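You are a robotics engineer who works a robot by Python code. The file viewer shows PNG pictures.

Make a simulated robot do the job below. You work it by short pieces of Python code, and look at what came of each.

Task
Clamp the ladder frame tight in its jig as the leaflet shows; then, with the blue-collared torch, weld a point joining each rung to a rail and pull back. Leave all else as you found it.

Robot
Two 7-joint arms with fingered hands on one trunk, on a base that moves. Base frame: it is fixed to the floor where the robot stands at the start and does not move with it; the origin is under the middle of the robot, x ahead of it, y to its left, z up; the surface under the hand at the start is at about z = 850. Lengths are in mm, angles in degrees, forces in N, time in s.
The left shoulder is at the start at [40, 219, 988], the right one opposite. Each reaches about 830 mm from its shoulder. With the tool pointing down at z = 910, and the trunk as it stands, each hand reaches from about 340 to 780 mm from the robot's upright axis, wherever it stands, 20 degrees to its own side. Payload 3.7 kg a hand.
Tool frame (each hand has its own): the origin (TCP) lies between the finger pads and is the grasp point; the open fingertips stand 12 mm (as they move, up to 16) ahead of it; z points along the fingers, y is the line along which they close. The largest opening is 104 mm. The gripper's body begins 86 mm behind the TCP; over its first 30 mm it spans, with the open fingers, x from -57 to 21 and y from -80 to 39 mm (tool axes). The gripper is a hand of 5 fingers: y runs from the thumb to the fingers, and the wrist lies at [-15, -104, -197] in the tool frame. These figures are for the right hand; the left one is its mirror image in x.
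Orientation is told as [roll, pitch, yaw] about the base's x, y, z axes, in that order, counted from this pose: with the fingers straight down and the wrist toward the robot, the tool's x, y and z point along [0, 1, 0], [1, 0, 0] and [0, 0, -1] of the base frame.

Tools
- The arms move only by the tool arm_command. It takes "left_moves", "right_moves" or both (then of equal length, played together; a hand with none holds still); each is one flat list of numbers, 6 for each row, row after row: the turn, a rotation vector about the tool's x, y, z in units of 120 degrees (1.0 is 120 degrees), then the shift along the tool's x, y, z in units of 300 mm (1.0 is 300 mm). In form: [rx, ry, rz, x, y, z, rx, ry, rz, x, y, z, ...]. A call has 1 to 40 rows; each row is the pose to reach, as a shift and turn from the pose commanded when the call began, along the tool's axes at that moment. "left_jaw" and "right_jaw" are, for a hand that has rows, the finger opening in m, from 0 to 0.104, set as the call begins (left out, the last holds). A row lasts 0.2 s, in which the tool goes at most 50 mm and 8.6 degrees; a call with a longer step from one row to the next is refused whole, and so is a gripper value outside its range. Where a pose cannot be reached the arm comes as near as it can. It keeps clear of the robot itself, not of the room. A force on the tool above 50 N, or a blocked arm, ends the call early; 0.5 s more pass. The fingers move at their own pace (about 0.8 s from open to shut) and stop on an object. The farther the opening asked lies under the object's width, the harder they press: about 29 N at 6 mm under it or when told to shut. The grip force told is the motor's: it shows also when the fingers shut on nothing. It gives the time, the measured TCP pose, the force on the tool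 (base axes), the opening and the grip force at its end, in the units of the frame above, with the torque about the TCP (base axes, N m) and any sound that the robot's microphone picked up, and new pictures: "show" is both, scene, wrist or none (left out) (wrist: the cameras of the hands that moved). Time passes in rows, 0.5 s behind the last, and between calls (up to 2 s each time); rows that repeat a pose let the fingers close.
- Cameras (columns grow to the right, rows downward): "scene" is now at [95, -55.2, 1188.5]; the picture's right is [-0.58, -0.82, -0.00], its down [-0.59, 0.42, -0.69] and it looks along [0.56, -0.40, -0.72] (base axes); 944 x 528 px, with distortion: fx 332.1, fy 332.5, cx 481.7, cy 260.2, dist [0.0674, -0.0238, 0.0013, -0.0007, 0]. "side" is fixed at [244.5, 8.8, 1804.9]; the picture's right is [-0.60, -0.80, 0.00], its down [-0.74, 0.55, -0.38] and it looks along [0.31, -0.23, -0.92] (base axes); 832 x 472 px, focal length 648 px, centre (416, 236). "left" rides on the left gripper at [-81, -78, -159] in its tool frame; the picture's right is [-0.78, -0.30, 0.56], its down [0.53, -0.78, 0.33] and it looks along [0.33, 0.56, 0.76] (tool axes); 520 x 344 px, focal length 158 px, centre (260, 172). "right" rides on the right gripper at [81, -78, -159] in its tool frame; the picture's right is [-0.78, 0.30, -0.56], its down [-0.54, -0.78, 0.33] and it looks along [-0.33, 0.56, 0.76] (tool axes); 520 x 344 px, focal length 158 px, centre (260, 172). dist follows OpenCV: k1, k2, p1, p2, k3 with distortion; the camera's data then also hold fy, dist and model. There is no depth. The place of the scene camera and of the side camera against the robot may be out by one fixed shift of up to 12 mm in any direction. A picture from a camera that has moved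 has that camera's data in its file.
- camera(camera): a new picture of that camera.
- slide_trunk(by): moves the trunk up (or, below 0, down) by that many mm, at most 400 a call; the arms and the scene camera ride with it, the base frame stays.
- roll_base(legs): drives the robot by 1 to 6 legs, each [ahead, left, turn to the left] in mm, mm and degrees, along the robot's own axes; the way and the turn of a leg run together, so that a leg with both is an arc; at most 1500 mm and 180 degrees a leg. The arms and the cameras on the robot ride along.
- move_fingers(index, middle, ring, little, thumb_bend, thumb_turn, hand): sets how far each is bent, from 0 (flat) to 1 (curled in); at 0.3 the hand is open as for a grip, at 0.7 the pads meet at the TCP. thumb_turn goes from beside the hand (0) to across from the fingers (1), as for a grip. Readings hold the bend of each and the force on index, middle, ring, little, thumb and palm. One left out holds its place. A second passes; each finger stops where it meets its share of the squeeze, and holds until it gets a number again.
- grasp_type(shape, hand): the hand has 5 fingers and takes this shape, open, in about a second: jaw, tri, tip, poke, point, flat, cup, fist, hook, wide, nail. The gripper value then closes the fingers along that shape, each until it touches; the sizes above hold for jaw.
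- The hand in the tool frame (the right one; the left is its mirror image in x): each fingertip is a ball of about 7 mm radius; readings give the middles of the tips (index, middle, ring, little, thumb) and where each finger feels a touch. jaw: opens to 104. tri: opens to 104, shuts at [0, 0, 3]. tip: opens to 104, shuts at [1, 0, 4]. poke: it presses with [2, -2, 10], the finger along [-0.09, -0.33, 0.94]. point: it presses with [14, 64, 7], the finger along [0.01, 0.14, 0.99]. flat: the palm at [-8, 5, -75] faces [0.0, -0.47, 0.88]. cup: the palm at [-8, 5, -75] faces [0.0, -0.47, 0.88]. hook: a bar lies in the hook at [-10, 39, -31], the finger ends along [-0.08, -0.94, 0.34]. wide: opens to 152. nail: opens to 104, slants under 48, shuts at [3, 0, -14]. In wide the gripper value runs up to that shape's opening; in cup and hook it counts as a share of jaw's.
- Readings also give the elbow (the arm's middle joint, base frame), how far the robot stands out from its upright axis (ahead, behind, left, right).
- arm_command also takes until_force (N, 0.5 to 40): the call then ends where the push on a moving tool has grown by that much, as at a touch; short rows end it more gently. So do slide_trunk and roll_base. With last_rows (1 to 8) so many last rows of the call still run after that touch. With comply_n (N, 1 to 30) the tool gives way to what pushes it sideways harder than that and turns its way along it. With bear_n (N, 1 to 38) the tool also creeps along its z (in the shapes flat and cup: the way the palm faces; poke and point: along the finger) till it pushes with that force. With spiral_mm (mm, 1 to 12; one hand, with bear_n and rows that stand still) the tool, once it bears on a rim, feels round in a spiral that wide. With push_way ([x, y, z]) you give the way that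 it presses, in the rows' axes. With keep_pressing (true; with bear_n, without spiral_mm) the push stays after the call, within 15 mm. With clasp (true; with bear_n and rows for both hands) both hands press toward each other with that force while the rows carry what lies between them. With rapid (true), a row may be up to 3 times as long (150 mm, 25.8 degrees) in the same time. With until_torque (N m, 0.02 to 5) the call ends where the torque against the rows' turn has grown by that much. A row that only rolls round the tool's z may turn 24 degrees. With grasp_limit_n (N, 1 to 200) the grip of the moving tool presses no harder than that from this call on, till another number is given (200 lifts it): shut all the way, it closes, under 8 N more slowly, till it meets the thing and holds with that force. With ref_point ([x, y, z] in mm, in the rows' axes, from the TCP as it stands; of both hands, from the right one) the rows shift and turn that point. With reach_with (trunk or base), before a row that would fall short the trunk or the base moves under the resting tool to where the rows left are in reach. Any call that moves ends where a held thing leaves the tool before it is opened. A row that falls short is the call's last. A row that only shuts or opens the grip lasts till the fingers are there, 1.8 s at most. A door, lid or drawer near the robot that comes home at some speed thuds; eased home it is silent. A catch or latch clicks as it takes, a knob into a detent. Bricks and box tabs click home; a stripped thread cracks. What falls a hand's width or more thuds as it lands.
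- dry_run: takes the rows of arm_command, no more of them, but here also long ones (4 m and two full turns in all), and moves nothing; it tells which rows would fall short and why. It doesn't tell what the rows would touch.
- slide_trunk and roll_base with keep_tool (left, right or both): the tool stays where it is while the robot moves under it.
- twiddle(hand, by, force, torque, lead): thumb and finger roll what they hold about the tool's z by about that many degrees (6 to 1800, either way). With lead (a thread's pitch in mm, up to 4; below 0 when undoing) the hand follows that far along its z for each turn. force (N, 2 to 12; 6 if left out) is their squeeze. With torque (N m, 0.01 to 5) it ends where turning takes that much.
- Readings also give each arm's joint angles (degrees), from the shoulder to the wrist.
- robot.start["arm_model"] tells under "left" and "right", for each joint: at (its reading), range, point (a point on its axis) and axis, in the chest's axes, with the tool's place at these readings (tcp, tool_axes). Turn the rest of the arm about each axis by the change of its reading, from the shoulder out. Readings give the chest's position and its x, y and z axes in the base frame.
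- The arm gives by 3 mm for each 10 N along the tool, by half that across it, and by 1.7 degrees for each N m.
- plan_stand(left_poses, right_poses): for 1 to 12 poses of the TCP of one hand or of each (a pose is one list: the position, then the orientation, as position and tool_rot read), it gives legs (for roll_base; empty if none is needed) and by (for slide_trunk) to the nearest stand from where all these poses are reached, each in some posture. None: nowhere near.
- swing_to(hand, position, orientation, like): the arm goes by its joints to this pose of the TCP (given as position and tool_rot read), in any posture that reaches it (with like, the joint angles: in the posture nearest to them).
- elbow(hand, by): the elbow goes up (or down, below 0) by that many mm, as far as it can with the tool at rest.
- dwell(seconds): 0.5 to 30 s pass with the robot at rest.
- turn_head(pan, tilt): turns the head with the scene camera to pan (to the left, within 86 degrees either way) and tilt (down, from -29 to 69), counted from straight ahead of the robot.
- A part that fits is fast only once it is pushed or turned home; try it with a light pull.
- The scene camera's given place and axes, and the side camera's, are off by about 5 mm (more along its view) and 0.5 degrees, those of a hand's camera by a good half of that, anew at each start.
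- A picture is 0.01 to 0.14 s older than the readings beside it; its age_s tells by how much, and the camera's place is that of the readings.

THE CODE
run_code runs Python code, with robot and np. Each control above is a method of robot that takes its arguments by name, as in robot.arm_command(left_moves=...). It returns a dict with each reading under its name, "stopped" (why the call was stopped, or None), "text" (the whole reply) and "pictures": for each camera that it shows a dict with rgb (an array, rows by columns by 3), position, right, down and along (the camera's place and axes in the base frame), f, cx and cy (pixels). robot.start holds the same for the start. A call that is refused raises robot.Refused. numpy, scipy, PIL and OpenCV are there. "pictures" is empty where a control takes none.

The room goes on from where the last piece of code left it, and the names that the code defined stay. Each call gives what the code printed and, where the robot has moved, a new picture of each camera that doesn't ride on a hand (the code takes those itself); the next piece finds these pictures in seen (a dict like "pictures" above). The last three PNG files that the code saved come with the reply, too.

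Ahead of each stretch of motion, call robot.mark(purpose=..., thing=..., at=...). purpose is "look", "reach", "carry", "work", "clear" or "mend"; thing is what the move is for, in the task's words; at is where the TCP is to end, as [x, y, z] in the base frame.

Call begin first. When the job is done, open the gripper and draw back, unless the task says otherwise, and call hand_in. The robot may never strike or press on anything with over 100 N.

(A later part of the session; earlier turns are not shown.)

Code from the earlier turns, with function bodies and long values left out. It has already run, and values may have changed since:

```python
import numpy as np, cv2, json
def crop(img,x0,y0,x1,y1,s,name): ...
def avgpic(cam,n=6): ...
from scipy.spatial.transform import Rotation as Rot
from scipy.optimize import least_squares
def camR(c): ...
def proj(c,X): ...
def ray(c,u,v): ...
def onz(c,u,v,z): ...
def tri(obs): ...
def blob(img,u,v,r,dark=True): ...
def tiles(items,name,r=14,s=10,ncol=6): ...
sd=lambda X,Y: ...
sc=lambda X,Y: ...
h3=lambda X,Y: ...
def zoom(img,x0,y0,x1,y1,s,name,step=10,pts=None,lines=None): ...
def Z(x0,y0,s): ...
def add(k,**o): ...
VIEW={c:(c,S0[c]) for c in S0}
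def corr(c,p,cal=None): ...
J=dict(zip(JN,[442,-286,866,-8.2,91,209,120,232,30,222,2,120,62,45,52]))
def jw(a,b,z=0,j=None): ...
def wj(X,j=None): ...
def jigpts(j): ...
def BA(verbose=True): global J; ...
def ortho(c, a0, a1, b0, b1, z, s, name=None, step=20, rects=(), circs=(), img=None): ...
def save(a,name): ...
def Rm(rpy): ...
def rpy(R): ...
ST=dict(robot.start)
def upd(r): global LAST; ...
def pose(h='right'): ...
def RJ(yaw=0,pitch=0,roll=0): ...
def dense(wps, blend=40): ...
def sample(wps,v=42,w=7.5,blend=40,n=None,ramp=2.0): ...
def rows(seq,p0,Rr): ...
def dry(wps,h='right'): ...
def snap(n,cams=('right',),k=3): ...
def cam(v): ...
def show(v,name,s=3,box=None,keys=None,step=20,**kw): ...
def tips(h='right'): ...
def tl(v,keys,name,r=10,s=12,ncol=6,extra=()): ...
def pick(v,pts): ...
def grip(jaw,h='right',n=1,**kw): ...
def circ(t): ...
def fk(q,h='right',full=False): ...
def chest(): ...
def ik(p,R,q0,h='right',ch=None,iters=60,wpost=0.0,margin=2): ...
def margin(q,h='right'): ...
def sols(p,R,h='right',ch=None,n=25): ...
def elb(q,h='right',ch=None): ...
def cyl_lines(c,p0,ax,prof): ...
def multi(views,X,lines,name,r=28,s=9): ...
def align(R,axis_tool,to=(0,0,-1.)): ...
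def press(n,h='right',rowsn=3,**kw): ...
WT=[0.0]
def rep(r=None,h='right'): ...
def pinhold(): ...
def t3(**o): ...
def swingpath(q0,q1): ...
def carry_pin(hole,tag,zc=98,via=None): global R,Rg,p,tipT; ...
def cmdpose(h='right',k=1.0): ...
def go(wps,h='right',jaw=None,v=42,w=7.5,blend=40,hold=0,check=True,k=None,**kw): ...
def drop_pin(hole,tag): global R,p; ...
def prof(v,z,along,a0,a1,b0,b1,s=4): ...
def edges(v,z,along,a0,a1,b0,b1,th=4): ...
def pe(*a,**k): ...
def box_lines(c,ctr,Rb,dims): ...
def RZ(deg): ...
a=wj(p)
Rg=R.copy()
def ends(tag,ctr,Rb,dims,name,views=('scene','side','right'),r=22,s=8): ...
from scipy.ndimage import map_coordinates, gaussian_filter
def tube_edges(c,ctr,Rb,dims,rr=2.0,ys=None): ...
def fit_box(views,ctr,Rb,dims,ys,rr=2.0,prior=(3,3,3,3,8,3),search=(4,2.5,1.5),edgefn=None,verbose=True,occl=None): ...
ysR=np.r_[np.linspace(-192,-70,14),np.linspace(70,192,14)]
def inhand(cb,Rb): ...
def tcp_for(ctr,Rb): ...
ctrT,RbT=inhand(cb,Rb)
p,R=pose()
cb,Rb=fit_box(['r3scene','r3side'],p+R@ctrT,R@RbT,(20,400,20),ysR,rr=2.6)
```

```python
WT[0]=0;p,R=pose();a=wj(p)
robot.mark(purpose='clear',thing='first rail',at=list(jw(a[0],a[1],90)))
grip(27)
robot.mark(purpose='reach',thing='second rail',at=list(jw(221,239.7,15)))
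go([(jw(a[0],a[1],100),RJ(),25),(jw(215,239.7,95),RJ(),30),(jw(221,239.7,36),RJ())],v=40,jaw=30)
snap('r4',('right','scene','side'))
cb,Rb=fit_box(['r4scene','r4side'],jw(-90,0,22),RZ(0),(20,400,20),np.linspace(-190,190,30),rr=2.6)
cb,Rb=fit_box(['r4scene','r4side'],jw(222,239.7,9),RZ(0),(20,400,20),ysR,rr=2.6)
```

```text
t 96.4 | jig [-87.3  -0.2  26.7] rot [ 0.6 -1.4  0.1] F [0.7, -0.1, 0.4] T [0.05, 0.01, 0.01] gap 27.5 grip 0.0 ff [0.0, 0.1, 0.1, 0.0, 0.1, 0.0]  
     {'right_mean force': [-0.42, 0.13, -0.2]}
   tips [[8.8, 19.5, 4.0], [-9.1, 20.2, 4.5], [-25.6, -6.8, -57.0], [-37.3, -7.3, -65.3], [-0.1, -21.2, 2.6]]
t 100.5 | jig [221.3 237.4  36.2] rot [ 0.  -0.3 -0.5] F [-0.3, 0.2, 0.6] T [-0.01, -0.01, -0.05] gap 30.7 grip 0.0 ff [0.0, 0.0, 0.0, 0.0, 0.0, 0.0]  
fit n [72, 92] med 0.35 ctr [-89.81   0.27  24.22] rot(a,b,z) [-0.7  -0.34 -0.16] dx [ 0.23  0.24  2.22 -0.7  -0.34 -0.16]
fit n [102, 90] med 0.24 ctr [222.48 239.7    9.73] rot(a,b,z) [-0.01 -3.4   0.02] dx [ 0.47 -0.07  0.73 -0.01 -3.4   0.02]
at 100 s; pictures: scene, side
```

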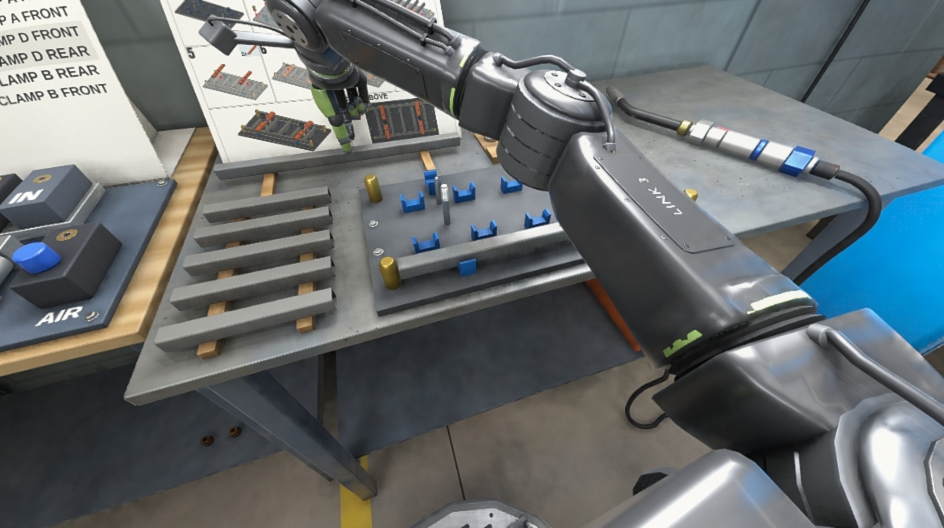

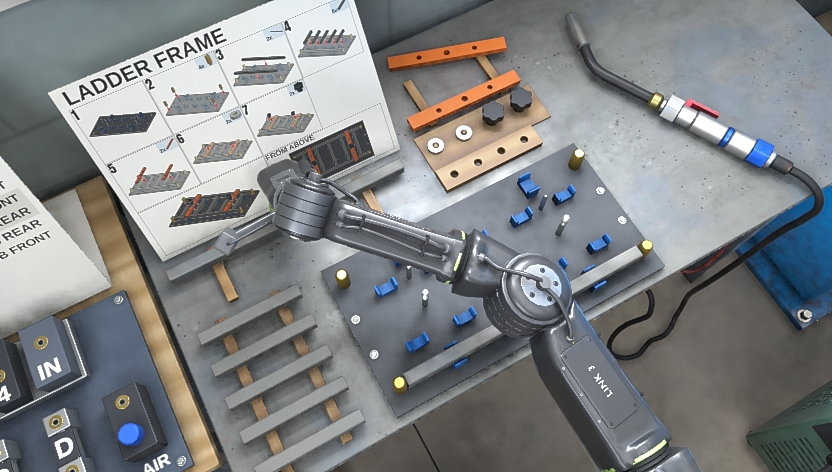

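```python
go([(jw(221.3,239.7,15),RJ())],v=12,hold=1)
r=grip(12,grasp_limit_n=20,n=3)
p,R=pose();a=wj(p);Rg=R.copy()
ctrT=R.T@(jw(222,239.7,9.5)-p);RbT=R.T@RZ(0);print(ctrT)
WT[0]=3.3
robot.mark(purpose='carry',thing='second rail',at=list(jw(90,0,22)-Rg@ctrT))
go([(jw(a[0]-3,a[1],88),Rg,25),(jw(92,0,78)-Rg@ctrT,Rg,14),(jw(90,0,59)-Rg@ctrT,Rg)],v=30,hold=2)
snap('r5',('right','scene','side'));p,R=pose();print('ctr',wj(p+R@ctrT))
for vs in(['r5scene','r5side'],['r5scene','r5side','r5right']):
    cb,Rb=fit_box(vs,p+R@ctrT,R@RbT,(20,400,20),ysR,rr=2.6)
ends('r5',cb,Rb,(20,400,20),'a.png')
```

```text
t 101.6 | jig [221.2 238.5  15.8] rot [-0.1  0.2  0.2] F [0.5, -0.3, 0.1] T [0.01, -0.01, 0.02] gap 30.7 grip 0.0 ff [0.0, 0.0, 0.0, 0.0, 0.1, 0.1]  
t 103.4 | jig [221.2 240.3  15.6] rot [-0.1  0.1  0.2] F [0.4, 0.7, 1.2] T [-0.02, -0.02, -0.01] gap 17.7 grip 19.9 ff [9.8, 7.8, 0.0, 0.1, 17.4, 0.0]  
     {'right_mean force': [0.48, 0.03, 0.07], 'right_touch': [[8.6, 11.6, 4.2], [-9.3, 12.3, 2.5], None, None, [0.0, -7.4, 2.0]]}
   tips [[8.3, 16.4, 3.9], [-9.1, 15.9, 3.4], [-25.1, -7.0, -63.6], [-35.8, -8.1, -69.5], [-0.2, -13.6, 1.9]]
[-0.63  0.83  6.09]
t 107.3 | jig [91.2 -0.1 65.9] rot [-0.1  0.2  0.2] F [-0.4, 0.1, -3.0] T [0.02, 0.02, 0.01] gap 17.6 grip 20.0 ff [9.3, 7.6, 0.1, 0.0, 16.7, 0.0]  
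     {'right_mean force': [0.16, 0.05, -3.21], 'right_touch': [[8.6, 11.5, 4.6], [-8.9, 12.1, 2.9], None, None, [0.1, -7.7, 2.2]]}
ctr [92.05 -0.78 59.8 ]
fit n [102, 87] med 0.16 ctr [90.78 -0.89 60.62] rot(a,b,z) [-0.49 -0.49  0.28] dx [-1.28  0.07  0.82 -0.49 -0.59  0.27]
fit n [102, 86, 46] med 0.18 ctr [90.91 -1.27 60.45] rot(a,b,z) [-0.53 -0.95  0.3 ] dx [-1.2  -0.32  0.65 -0.53 -1.05  0.3 ]
at 107 s; pictures: scene, side, a.png
```

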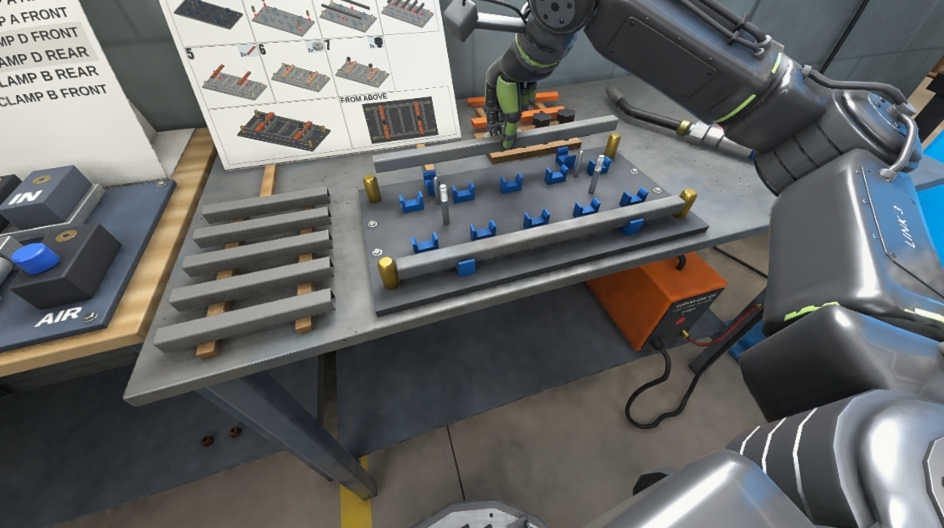

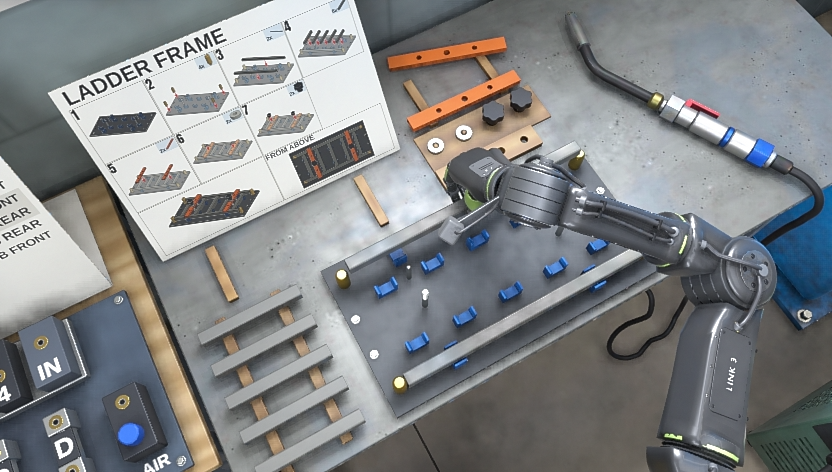

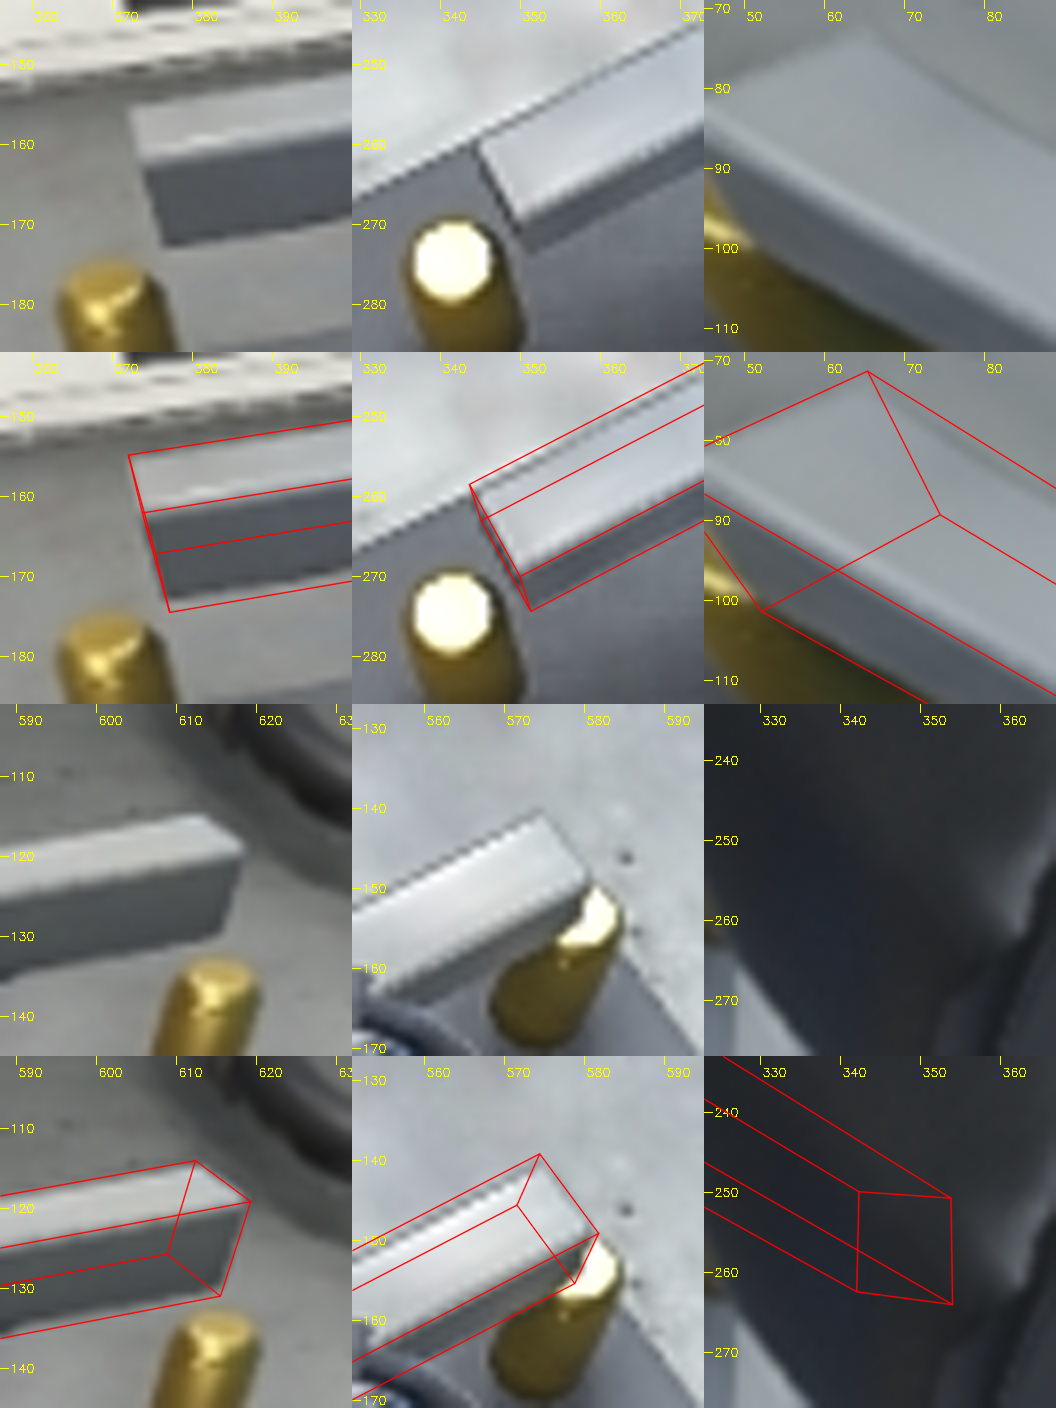

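```python
ctrT,RbT=inhand(cb+RZ(0)@[0,.3,0],Rb)
r=go([tcp_for(jw(90,0,54),RZ(0))+(3,),tcp_for(jw(90,0,17),RZ(0))],v=5,until_force=6)
p,R=pose();print('ctr',wj(p+R@ctrT))
snap('r6',('right','scene','side'))
cb,Rb=fit_box(['r6scene','r6side'],p+R@ctrT,R@RbT,(20,400,20),ysR,rr=2.6)
fit_box(['r6scene','r6side'],jw(-90,0,22),RZ(0),(20,400,20),np.linspace(-190,190,30),rr=2.6)
ends('r6',jw(90,0,22),RZ(0),(20,400,20),'a.png')
```

```text
t 110.1 | jig [90.5  2.8 27.9] rot [0.3 0.8 0.1] F [2.8, -0.5, -2.1] T [-0.01, -0.03, -0.01] gap 18.0 grip 19.8 ff [10.5, 8.6, 0.0, 0.0, 16.5, 0.0] | stop stopped in row 11 (right hand): the force on the tool changed by as much as was asked; the commanded pose now lies on the row's line, as far along as the tool got
     {'right_touch': [[8.7, 11.7, 4.1], [-8.8, 11.4, 2.9], None, None, [-0.8, -7.7, 1.7]]}
ctr [90.13  2.   22.45]
fit n [94, 88] med 0.2 ctr [89.72  1.12 22.08] rot(a,b,z) [-0.06  0.22 -0.09] dx [-0.52 -0.81 -0.37  0.07  0.57 -0.28]
fit n [106, 96] med 0.29 ctr [-89.36   0.45  22.72] rot(a,b,z) [0.04 0.36 0.01] dx [0.69 0.35 0.72 0.04 0.36 0.01]
at 110 s; pictures: scene, side, a.png
```

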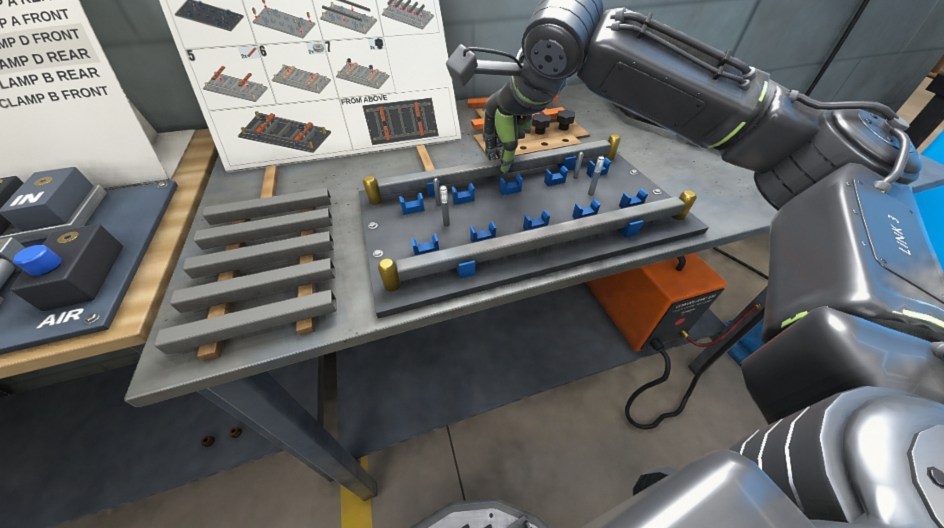

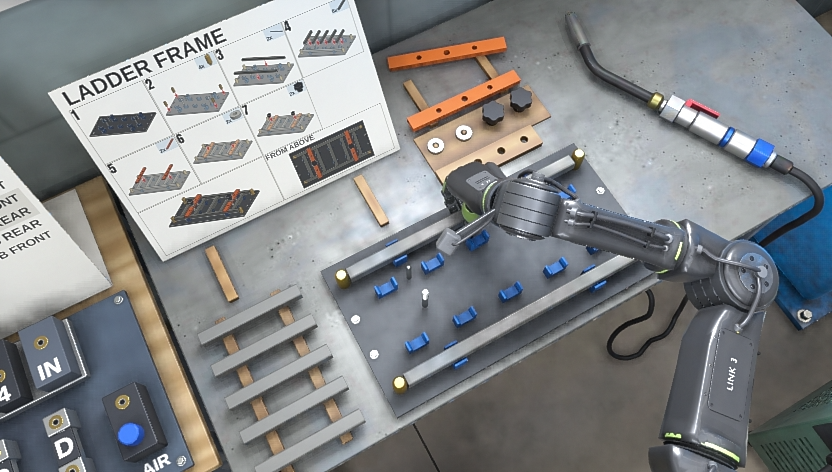

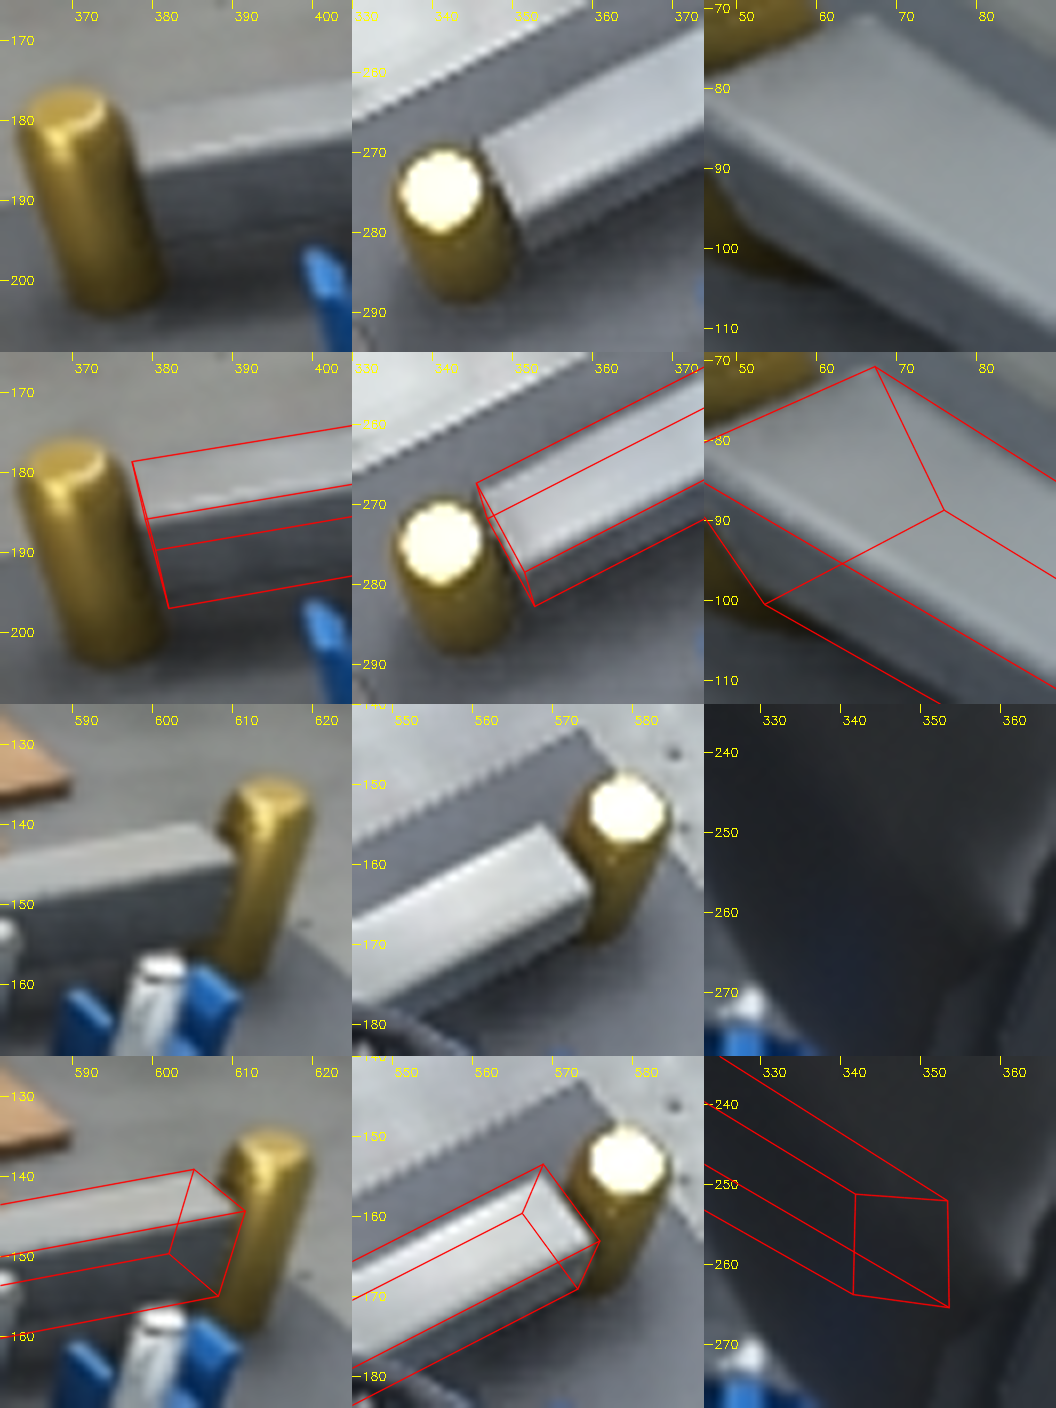

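```python
def tool_of(v):
    c=VIEW[v][1];Rc=camR(c)
    Rt=np.array([[-0.78,0.30,-0.56],[-0.54,-0.78,0.33],[-0.33,0.56,0.76]]);u,s,vt=np.linalg.svd(Rt);Rt=u@vt
    Rr=Rc.T@Rt;return c['position']-Rr@np.array([81,-78,-159.]),Rr
zoom(cam('p7scene')['rgb'],650,100,790,230,9,'a.png');zoom(cam('p7side')['rgb'],615,190,715,290,12,'b.png')
q=np.array(ST['right_joint angles'])
for nm,p_,R_ in [('pick1',jw(-100,331,15),RJ()),('pick5',jw(108,331,15),RJ())]+[('put%d/%d'%(b,y),jw(24,b,28),RJ(y)) for b in(160,80,0,-80,-160) for y in(90,-90)]:
    o=[s for s in sols(p_,R_,n=50) if s[0]>30 and s[5]<0]
    print(nm,[(s.round().tolist(),round(float(elb(s)[2]))) for s in o[:2]])
```

```text
pick1 [([123.0, 6.0, -101.0, 112.0, 84.0, -85.0, 114.0], 1158), ([119.0, 6.0, -98.0, 112.0, 81.0, -89.0, 113.0], 1140)]
pick5 [([106.0, 7.0, -98.0, 72.0, 71.0, -79.0, 76.0], 1073), ([96.0, 6.0, -81.0, 72.0, 57.0, -89.0, 71.0], 1023)]
put160/90 [([106.0, 46.0, -94.0, 90.0, 124.0, -67.0, -40.0], 1051), ([87.0, 43.0, -66.0, 90.0, 108.0, -81.0, -34.0], 982)]
put160/-90 [([132.0, 3.0, -137.0, 79.0, 124.0, -98.0, 147.0], 1188), ([133.0, 2.0, -139.0, 79.0, 126.0, -96.0, 146.0], 1193)]
put80/90 [([105.0, 56.0, -92.0, 90.0, 126.0, -74.0, -48.0], 1037), ([94.0, 55.0, -77.0, 90.0, 119.0, -80.0, -45.0], 1006)]
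put80/-90 [([126.0, 23.0, -123.0, 90.0, 106.0, -108.0, 150.0], 1153), ([123.0, 24.0, -120.0, 90.0, 104.0, -110.0, 151.0], 1143)]
put0/90 [([108.0, 64.0, -97.0, 86.0, 129.0, -80.0, -59.0], 1036), ([117.0, 63.0, -109.0, 86.0, 134.0, -77.0, -62.0], 1056)]
put0/-90 [([131.0, 33.0, -131.0, 96.0, 102.0, -104.0, 144.0], 1159)]
put-80/90 [([113.0, 68.0, -103.0, 78.0, 132.0, -87.0, -70.0], 1037), ([106.0, 69.0, -93.0, 78.0, 128.0, -90.0, -68.0], 1024)]
put-80/-90 [([64.0, -19.0, 30.0, 99.0, -89.0, -110.0, 29.0], 871), ([63.0, -18.0, 28.0, 99.0, -88.0, -111.0, 29.0], 867)]
put-160/90 [([104.0, 71.0, -89.0, 65.0, 126.0, -100.0, -79.0], 1018), ([98.0, 70.0, -81.0, 65.0, 123.0, -101.0, -78.0], 1010)]
put-160/-90 [([69.0, -13.0, 40.0, 97.0, -87.0, -102.0, 23.0], 888), ([69.0, -13.0, 40.0, 97.0, -87.0, -102.0, 23.0], 888)]
at 110 s; pictures: a.png, b.png
```

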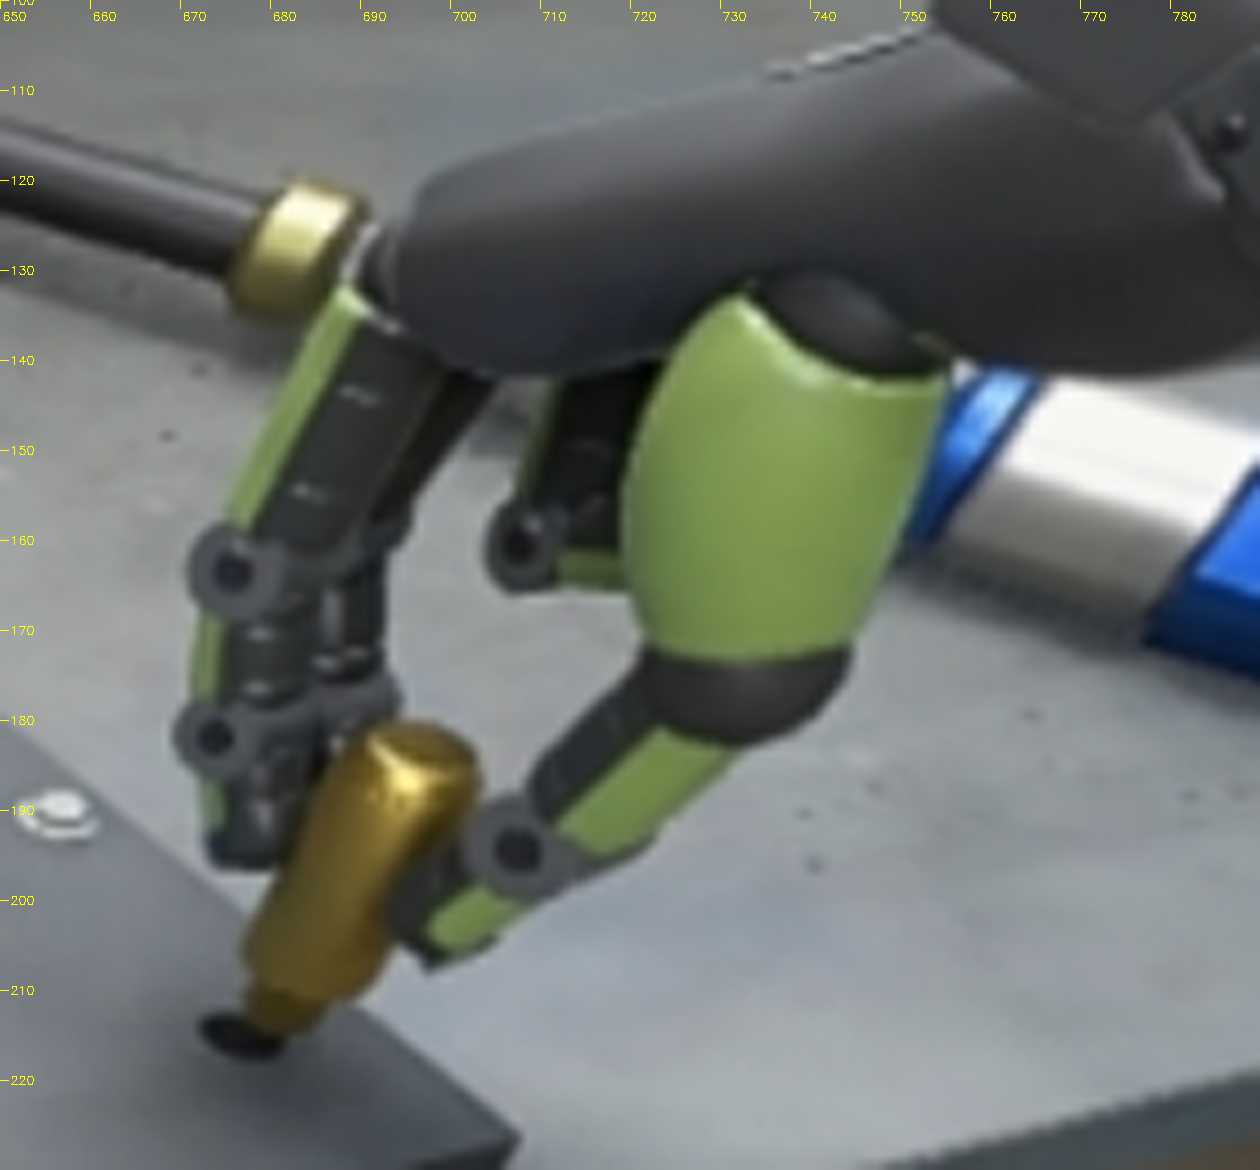

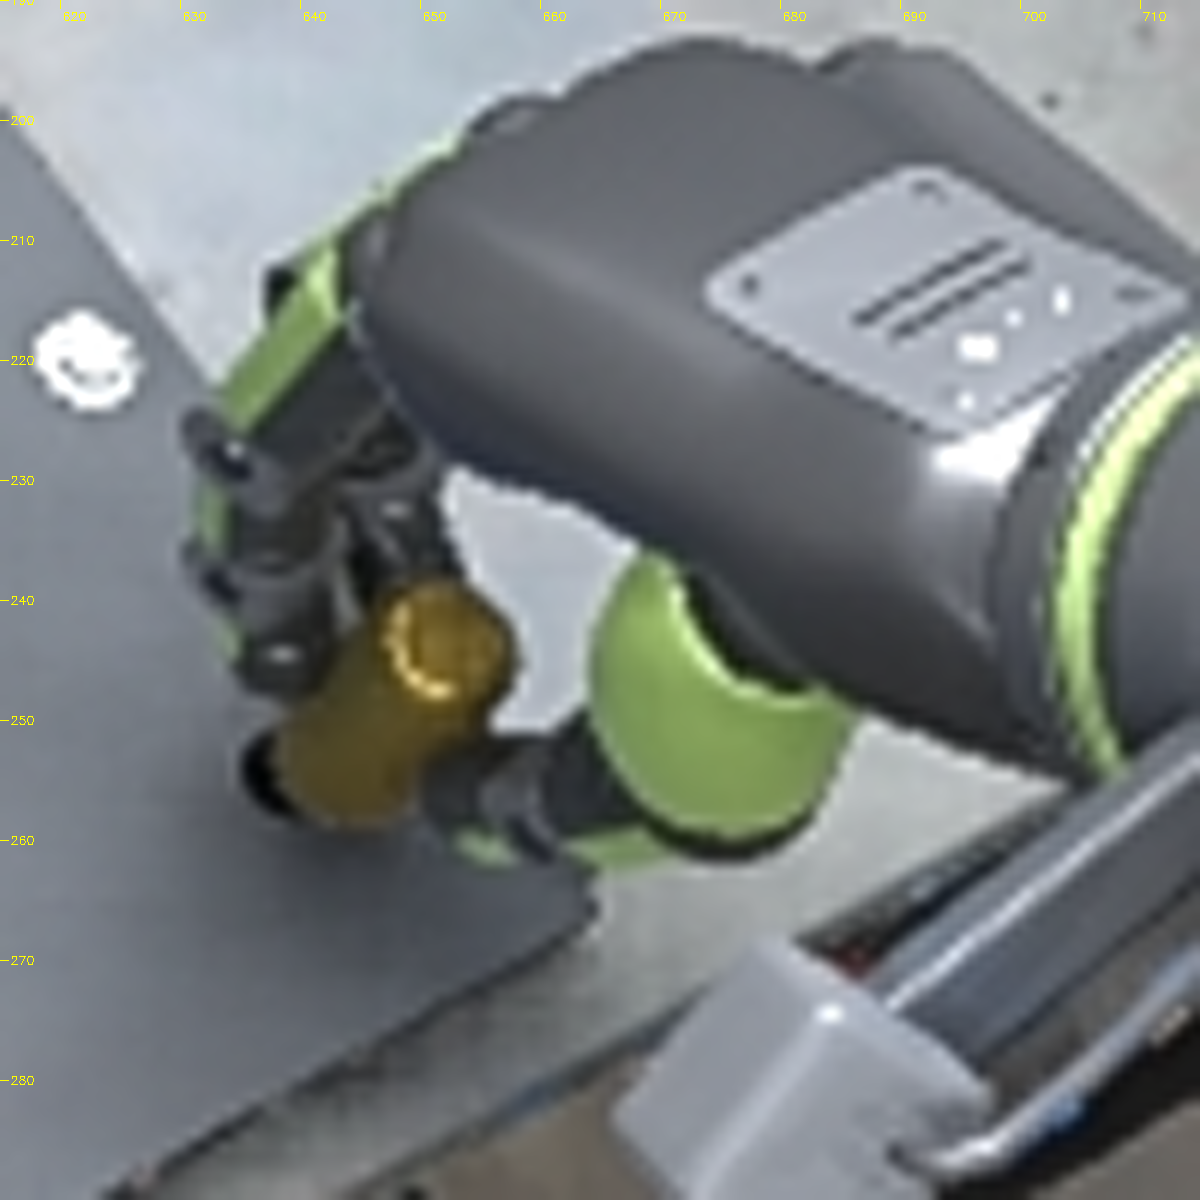

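```python
zs=Z(650,100,9);zd=Z(615,190,12);pt,Rt=tool_of('p7right');print(wj(pt),rpy(Rt))
for nm,a,b in [('idxPIP',(233,572),(232,458)),('idxDIP',(213,738),(215,588)),('thIP',(518,850),(535,840)),('idxtip',(243,835),(283,660))]:
    X,e=t3(p7scene=zs(*a),p7side=zd(*b));print(nm,Rt.T@(X-pt),e)
```

```text
[ -93.36 -210.61   40.8 ] [-0.25  1.   -8.39]
idxPIP [ 19.44  27.5  -35.07] [array([0.2, 0. ]), array([-0.2, -0. ])]
idxDIP [ 18.97  19.09 -11.37] [array([-0.3, -0. ]), array([0.2, 0. ])]
thIP [  9.24 -27.5  -18.58] [array([0.3, 0. ]), array([-0.2, -0.1])]
idxtip [11.3  10.88  2.92] [array([0.9, 0. ]), array([-0.8, -0.1])]
at 110 s; pictures: none, as the robot has not moved
```

```python
WT[0]=0;p,R=pose();a=wj(p)
robot.mark(purpose='clear',thing='second rail',at=list(jw(a[0],a[1],90)))
grip(28)
RUNG=[-100,-48,4,56,108]
def reach_rung(i,off,zup=100,lift=True):
    p,R=pose();a=wj(p);WT[0]=0
    robot.mark(purpose='reach',thing='rung',at=list(jw(RUNG[i]-1.3,355-off,15.5)))
    go([(jw(a[0],a[1],zup),R if abs(rpy(R)[2]-J['yaw'])>20 else RJ(),25),(jw(RUNG[i]-1.3,355-off,zup-15),RJ(),28),(jw(RUNG[i]-1.3,355-off,36),RJ())],v=42,w=8.2)
    go([(jw(RUNG[i]-1.3,355-off,15.5),RJ())],v=14,jaw=30)
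    print(ST['right_joint angles'])
    return grip(12,grasp_limit_n=20,n=2)
reach_rung(0,0);
```

```text
t 111.4 | jig [87.6  1.8 28.3] rot [0.4 1.3 0.1] F [0.0, 0.4, 0.8] T [0.0, 0.02, 0.0] gap 26.4 grip 0.1 ff [0.3, 0.2, 0.0, 0.1, 0.1, 0.1]  
     {'right_mean force': [1.38, -0.51, -0.15]}
   tips [[9.4, 20.6, 3.8], [-9.1, 20.1, 4.2], [-24.9, -6.4, -62.3], [-36.3, -8.4, -66.7], [-0.4, -21.7, 2.6]]
t 115.3 | jig [-101.   353.3   34.9] rot [ 0.   0.1 -0. ] F [-0.4, -0.4, -0.3] T [-0.03, -0.01, 0.0] gap 27.0 grip 0.0 ff [0.0, 0.0, 0.1, 0.0, 0.1, 0.1]  
t 116.2 | jig [-99.6 356.8  14.7] rot [ 0.   0.1 -0. ] F [-0.6, -1.0, 0.6] T [-0.02, 0.02, 0.02] gap 28.4 grip 0.2 ff [0.0, 0.0, 0.0, 0.0, 0.0, 0.0]  
[114.7, 2.6, -94.2, 107.6, 78.5, -93.8, 112.2]
t 117.7 | jig [-99.4 356.8  14.8] rot [ 0.   0.1 -0. ] F [-0.6, 1.3, -0.6] T [0.0, 0.03, -0.01] gap 14.9 grip 17.7 ff [9.5, 9.0, 0.1, 0.0, 18.5, 0.2]  
     {'right_mean force': [0.19, 0.05, 0.22], 'right_touch': [[8.8, 11.1, 4.7], [-8.0, 12.0, 3.0], None, None, [0.6, -8.9, 3.3]]}
   tips [[9.0, 14.6, 3.4], [-7.9, 16.1, 2.9], [-24.3, -6.3, -61.8], [-35.5, -8.2, -67.1], [0.8, -13.1, 2.9]]
at 118 s; pictures: scene, side
```

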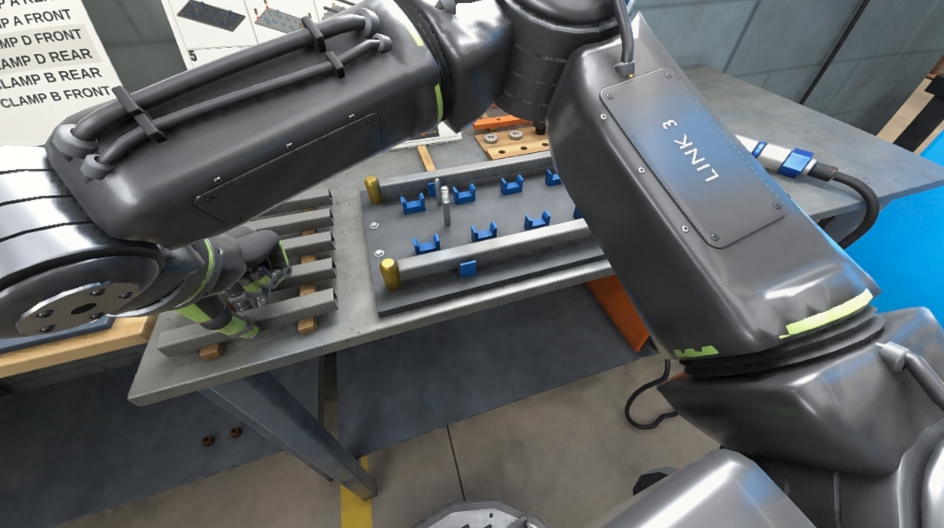

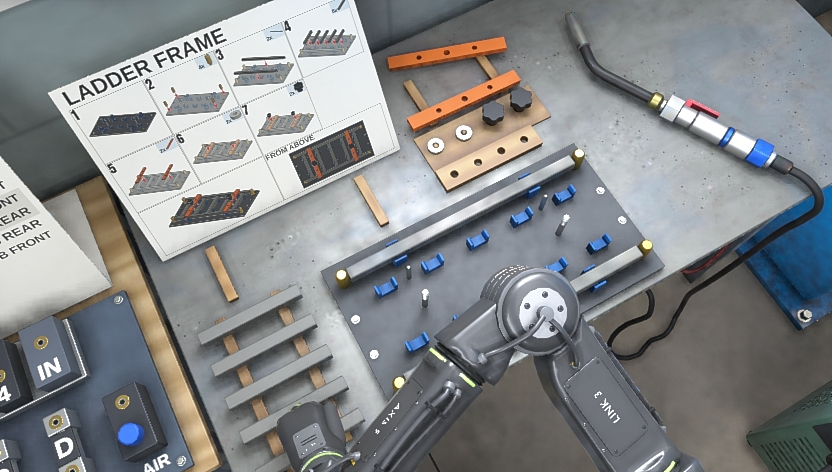

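```python
RD=(20,158,20)
def carry_rung(i,b,tag):
    global ctrT,RbT,cb,Rb
    p,R=cmdpose('right',.5);a=wj(p)
    ctrT=R.T@(jw(RUNG[i],355,9.5)-p);RbT=R.T@RZ(0);ctrT[1]=ctrT[1]*.5-.3
    WT[0]=1.3
    robot.mark(purpose='carry',thing='rung',at=list(tcp_for(jw(0,b,22),RZ(90))[0]))
    go([(jw(a[0],a[1],108),R,30),tcp_for(jw(0,b,98),RZ(90))+(20,),tcp_for(jw(0,b,48),RZ(90))],v=40,w=8.2,hold=1)
    print(ST['right_joint angles'])
    return look_rung(tag)
def look_rung(tag):
    global cb,Rb
    snap(tag,('right','scene','side'));p,R=pose();print('ctr',wj(p+R@ctrT))
    off=ctrT[0];ys=np.array([y for y in np.linspace(-74,74,24) if abs(y+off)>20])
    for vs in(['scene','side'],['scene','side','right']):
        cb,Rb=fit_box([tag+v for v in vs],p+R@ctrT,R@RbT,RD,ys,rr=2.6,prior=(2,2,2,2,4,2),search=(3,2,1.5))
        print('   rel',np.degrees(Rot.from_matrix(Rb@RZ(90).T).as_rotvec())@RZ(0))
    ends(tag,cb,Rb,RD,'a.png')
carry_rung(0,0,'g1')
```

```text
t 121.9 | jig [-0.2  3.1 55.2] rot [-0.2  0.  89.7] F [0.1, 0.4, -1.3] T [0.01, 0.0, 0.02] gap 14.8 grip 14.3 ff [6.7, 7.3, 0.0, 0.1, 13.8, 0.1]  
     {'right_touch': [[8.8, 9.6, 4.2], [-8.7, 11.1, 2.9], None, None, [-0.7, -10.1, 2.6]]}
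[95.2, 65.1, -72.4, 91.2, 122.1, -88.6, -49.1]
ctr [ 0.77  2.93 49.55]
fit n [68, 53] med 0.22 ctr [ 0.18  2.67 50.04] rot(a,b,z) [-1.36  2.13 93.48] dx [-0.63 -0.17  0.49  0.69  2.25  3.8 ]
   rel [-2.2   0.49  3.49]
fit n [68, 56, 30] med 0.36 ctr [ 1.5   1.49 48.22] rot(a,b,z) [-0.44  1.53 93.27] dx [ 0.52 -1.53 -1.32  0.89  1.29  3.58]
   rel [-1.24  0.69  3.27]
at 122 s; pictures: scene, side, a.png
```

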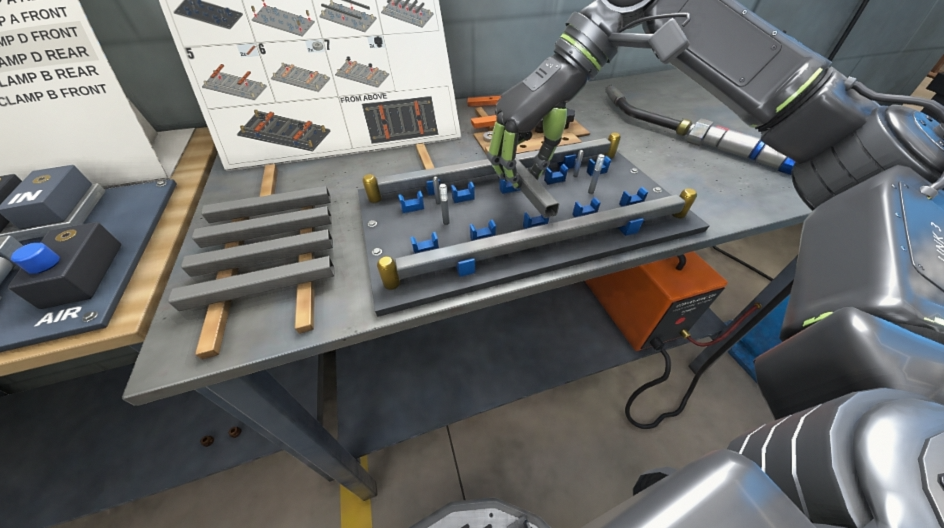

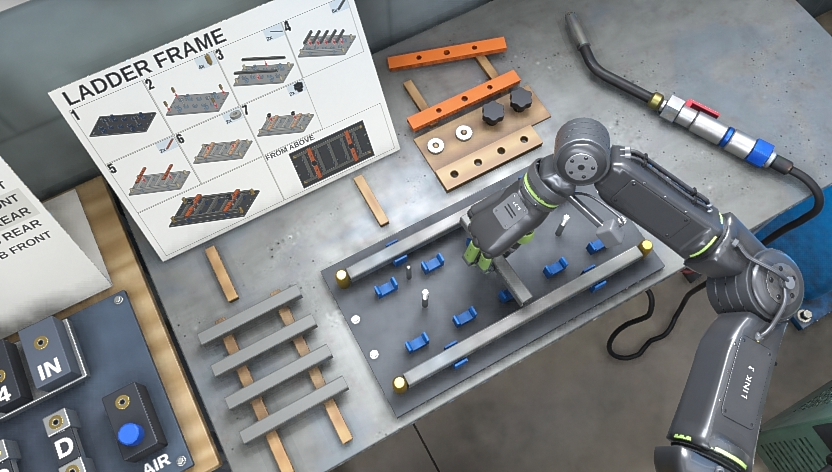

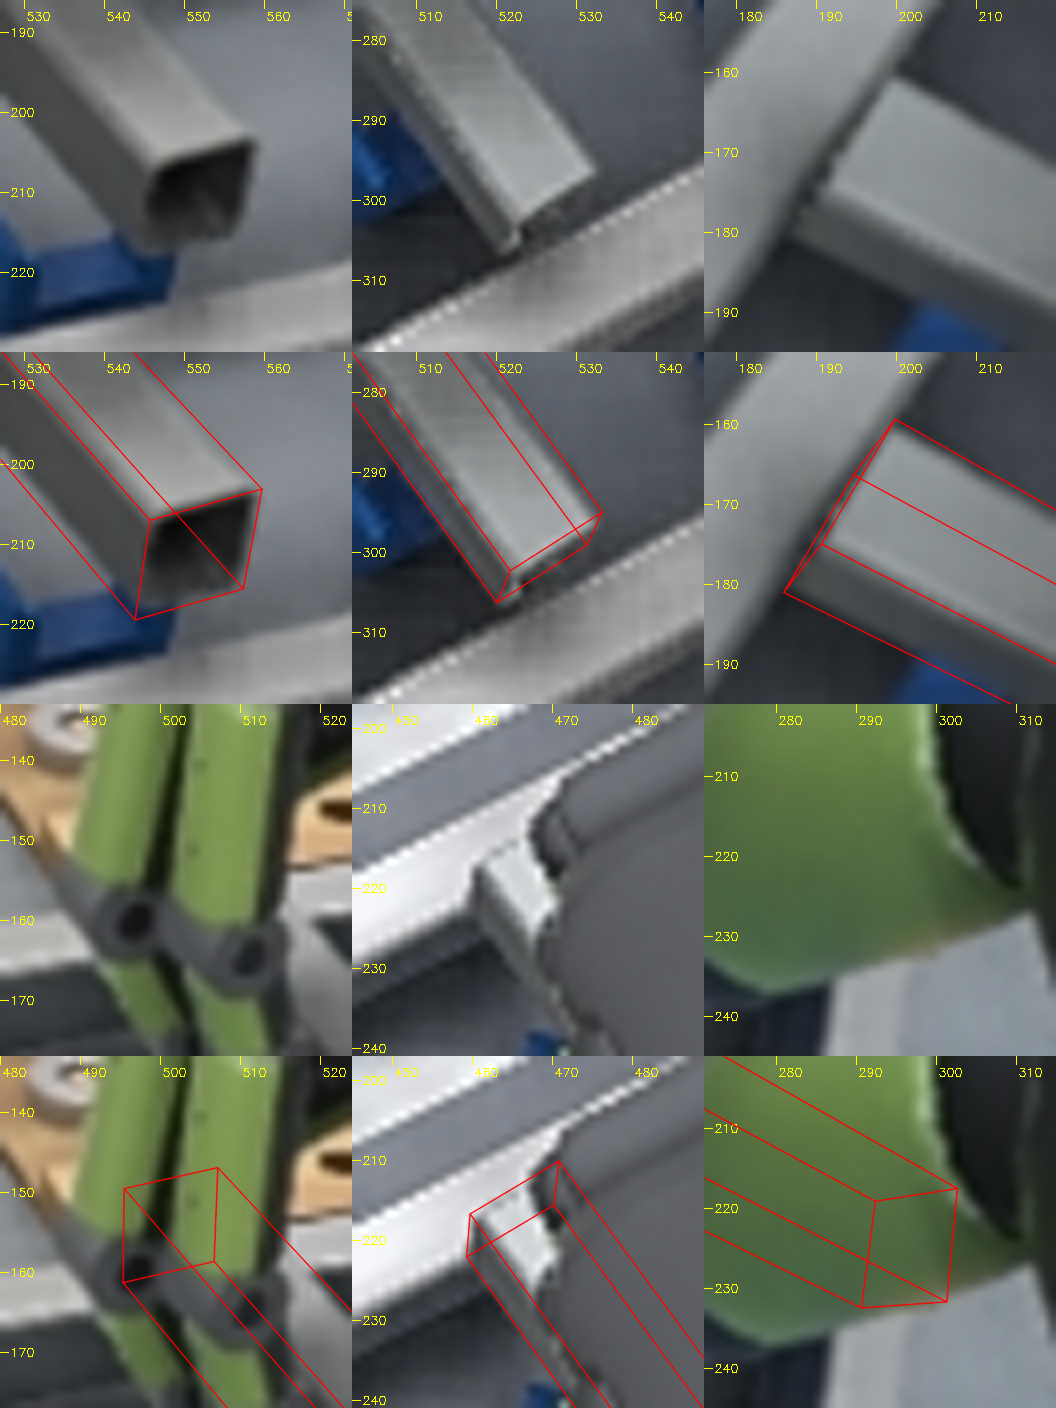

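```python
def look_rung(tag,draw=True):
    global cb,Rb
    snap(tag,('right','scene','side'));p,R=pose();print('ctr',wj(p+R@ctrT))
    off=ctrT[0];ys=np.array([y for y in np.linspace(-74,74,24) if abs(y+off)>20])
    cb,Rb=fit_box([tag+v for v in ['scene','side']],p+R@ctrT,R@RbT,RD,ys,rr=2.6,prior=(2,2,2,2,4,2),search=(3.5,2.5,1.5))
    print('   rel',np.degrees(Rot.from_matrix(Rb@RZ(90).T).as_rotvec())@RZ(0))
    if draw: ends(tag,cb,Rb,RD,'a.png')
cb,Rb=fit_box(['g1scene','g1side'],cb,Rb,RD,np.array([y for y in np.linspace(-74,74,24) if abs(y)>20]),rr=2.6,prior=(2,2,2,2,4,2),search=(2,1.5))
def lower_rung(b,tag,da=0.15):
    global ctrT,RbT
    ctrT,RbT=inhand(cb,Rb)
    r=go([tcp_for(jw(da,b,44.5),RZ(90))+(1.5,),tcp_for(jw(da,b,18),RZ(90))],v=4,w=2.5,until_force=5,k=1)
    look_rung(tag)
lower_rung(0,'g2')
```

```text
fit n [68, 52] med 0.26 ctr [ 0.2   2.88 50.17] rot(a,b,z) [-0.88  1.49 93.7 ] dx [-1.09  1.56  1.95 -0.3   0.26  0.43]
t 124.2 | jig [-0.9 -1.9 36.8] rot [-0.6 -1.5 86.3] F [0.6, 1.0, 0.1] T [0.01, 0.06, 0.02] gap 15.4 grip 16.4 ff [8.0, 8.1, 0.1, 0.0, 15.8, 0.0] | stop stopped in row 9 (right hand): the force on the tool changed by as much as was asked; the commanded pose now lies on the row's line, as far along as the tool got
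     {'right_touch': [[8.5, 10.0, 4.0], [-8.8, 10.8, 3.3], None, None, [-0.6, -9.2, 2.9]]}
ctr [-0.47 -1.96 31.77]
fit n [65, 55] med 0.51 ctr [-1.48  0.8  34.21] rot(a,b,z) [ 0.8   0.76 91.56] dx [-0.61  2.87  2.44  1.06 -0.04  1.26]
   rel [0.03 0.99 1.56]
at 124 s; pictures: scene, side, a.png
```

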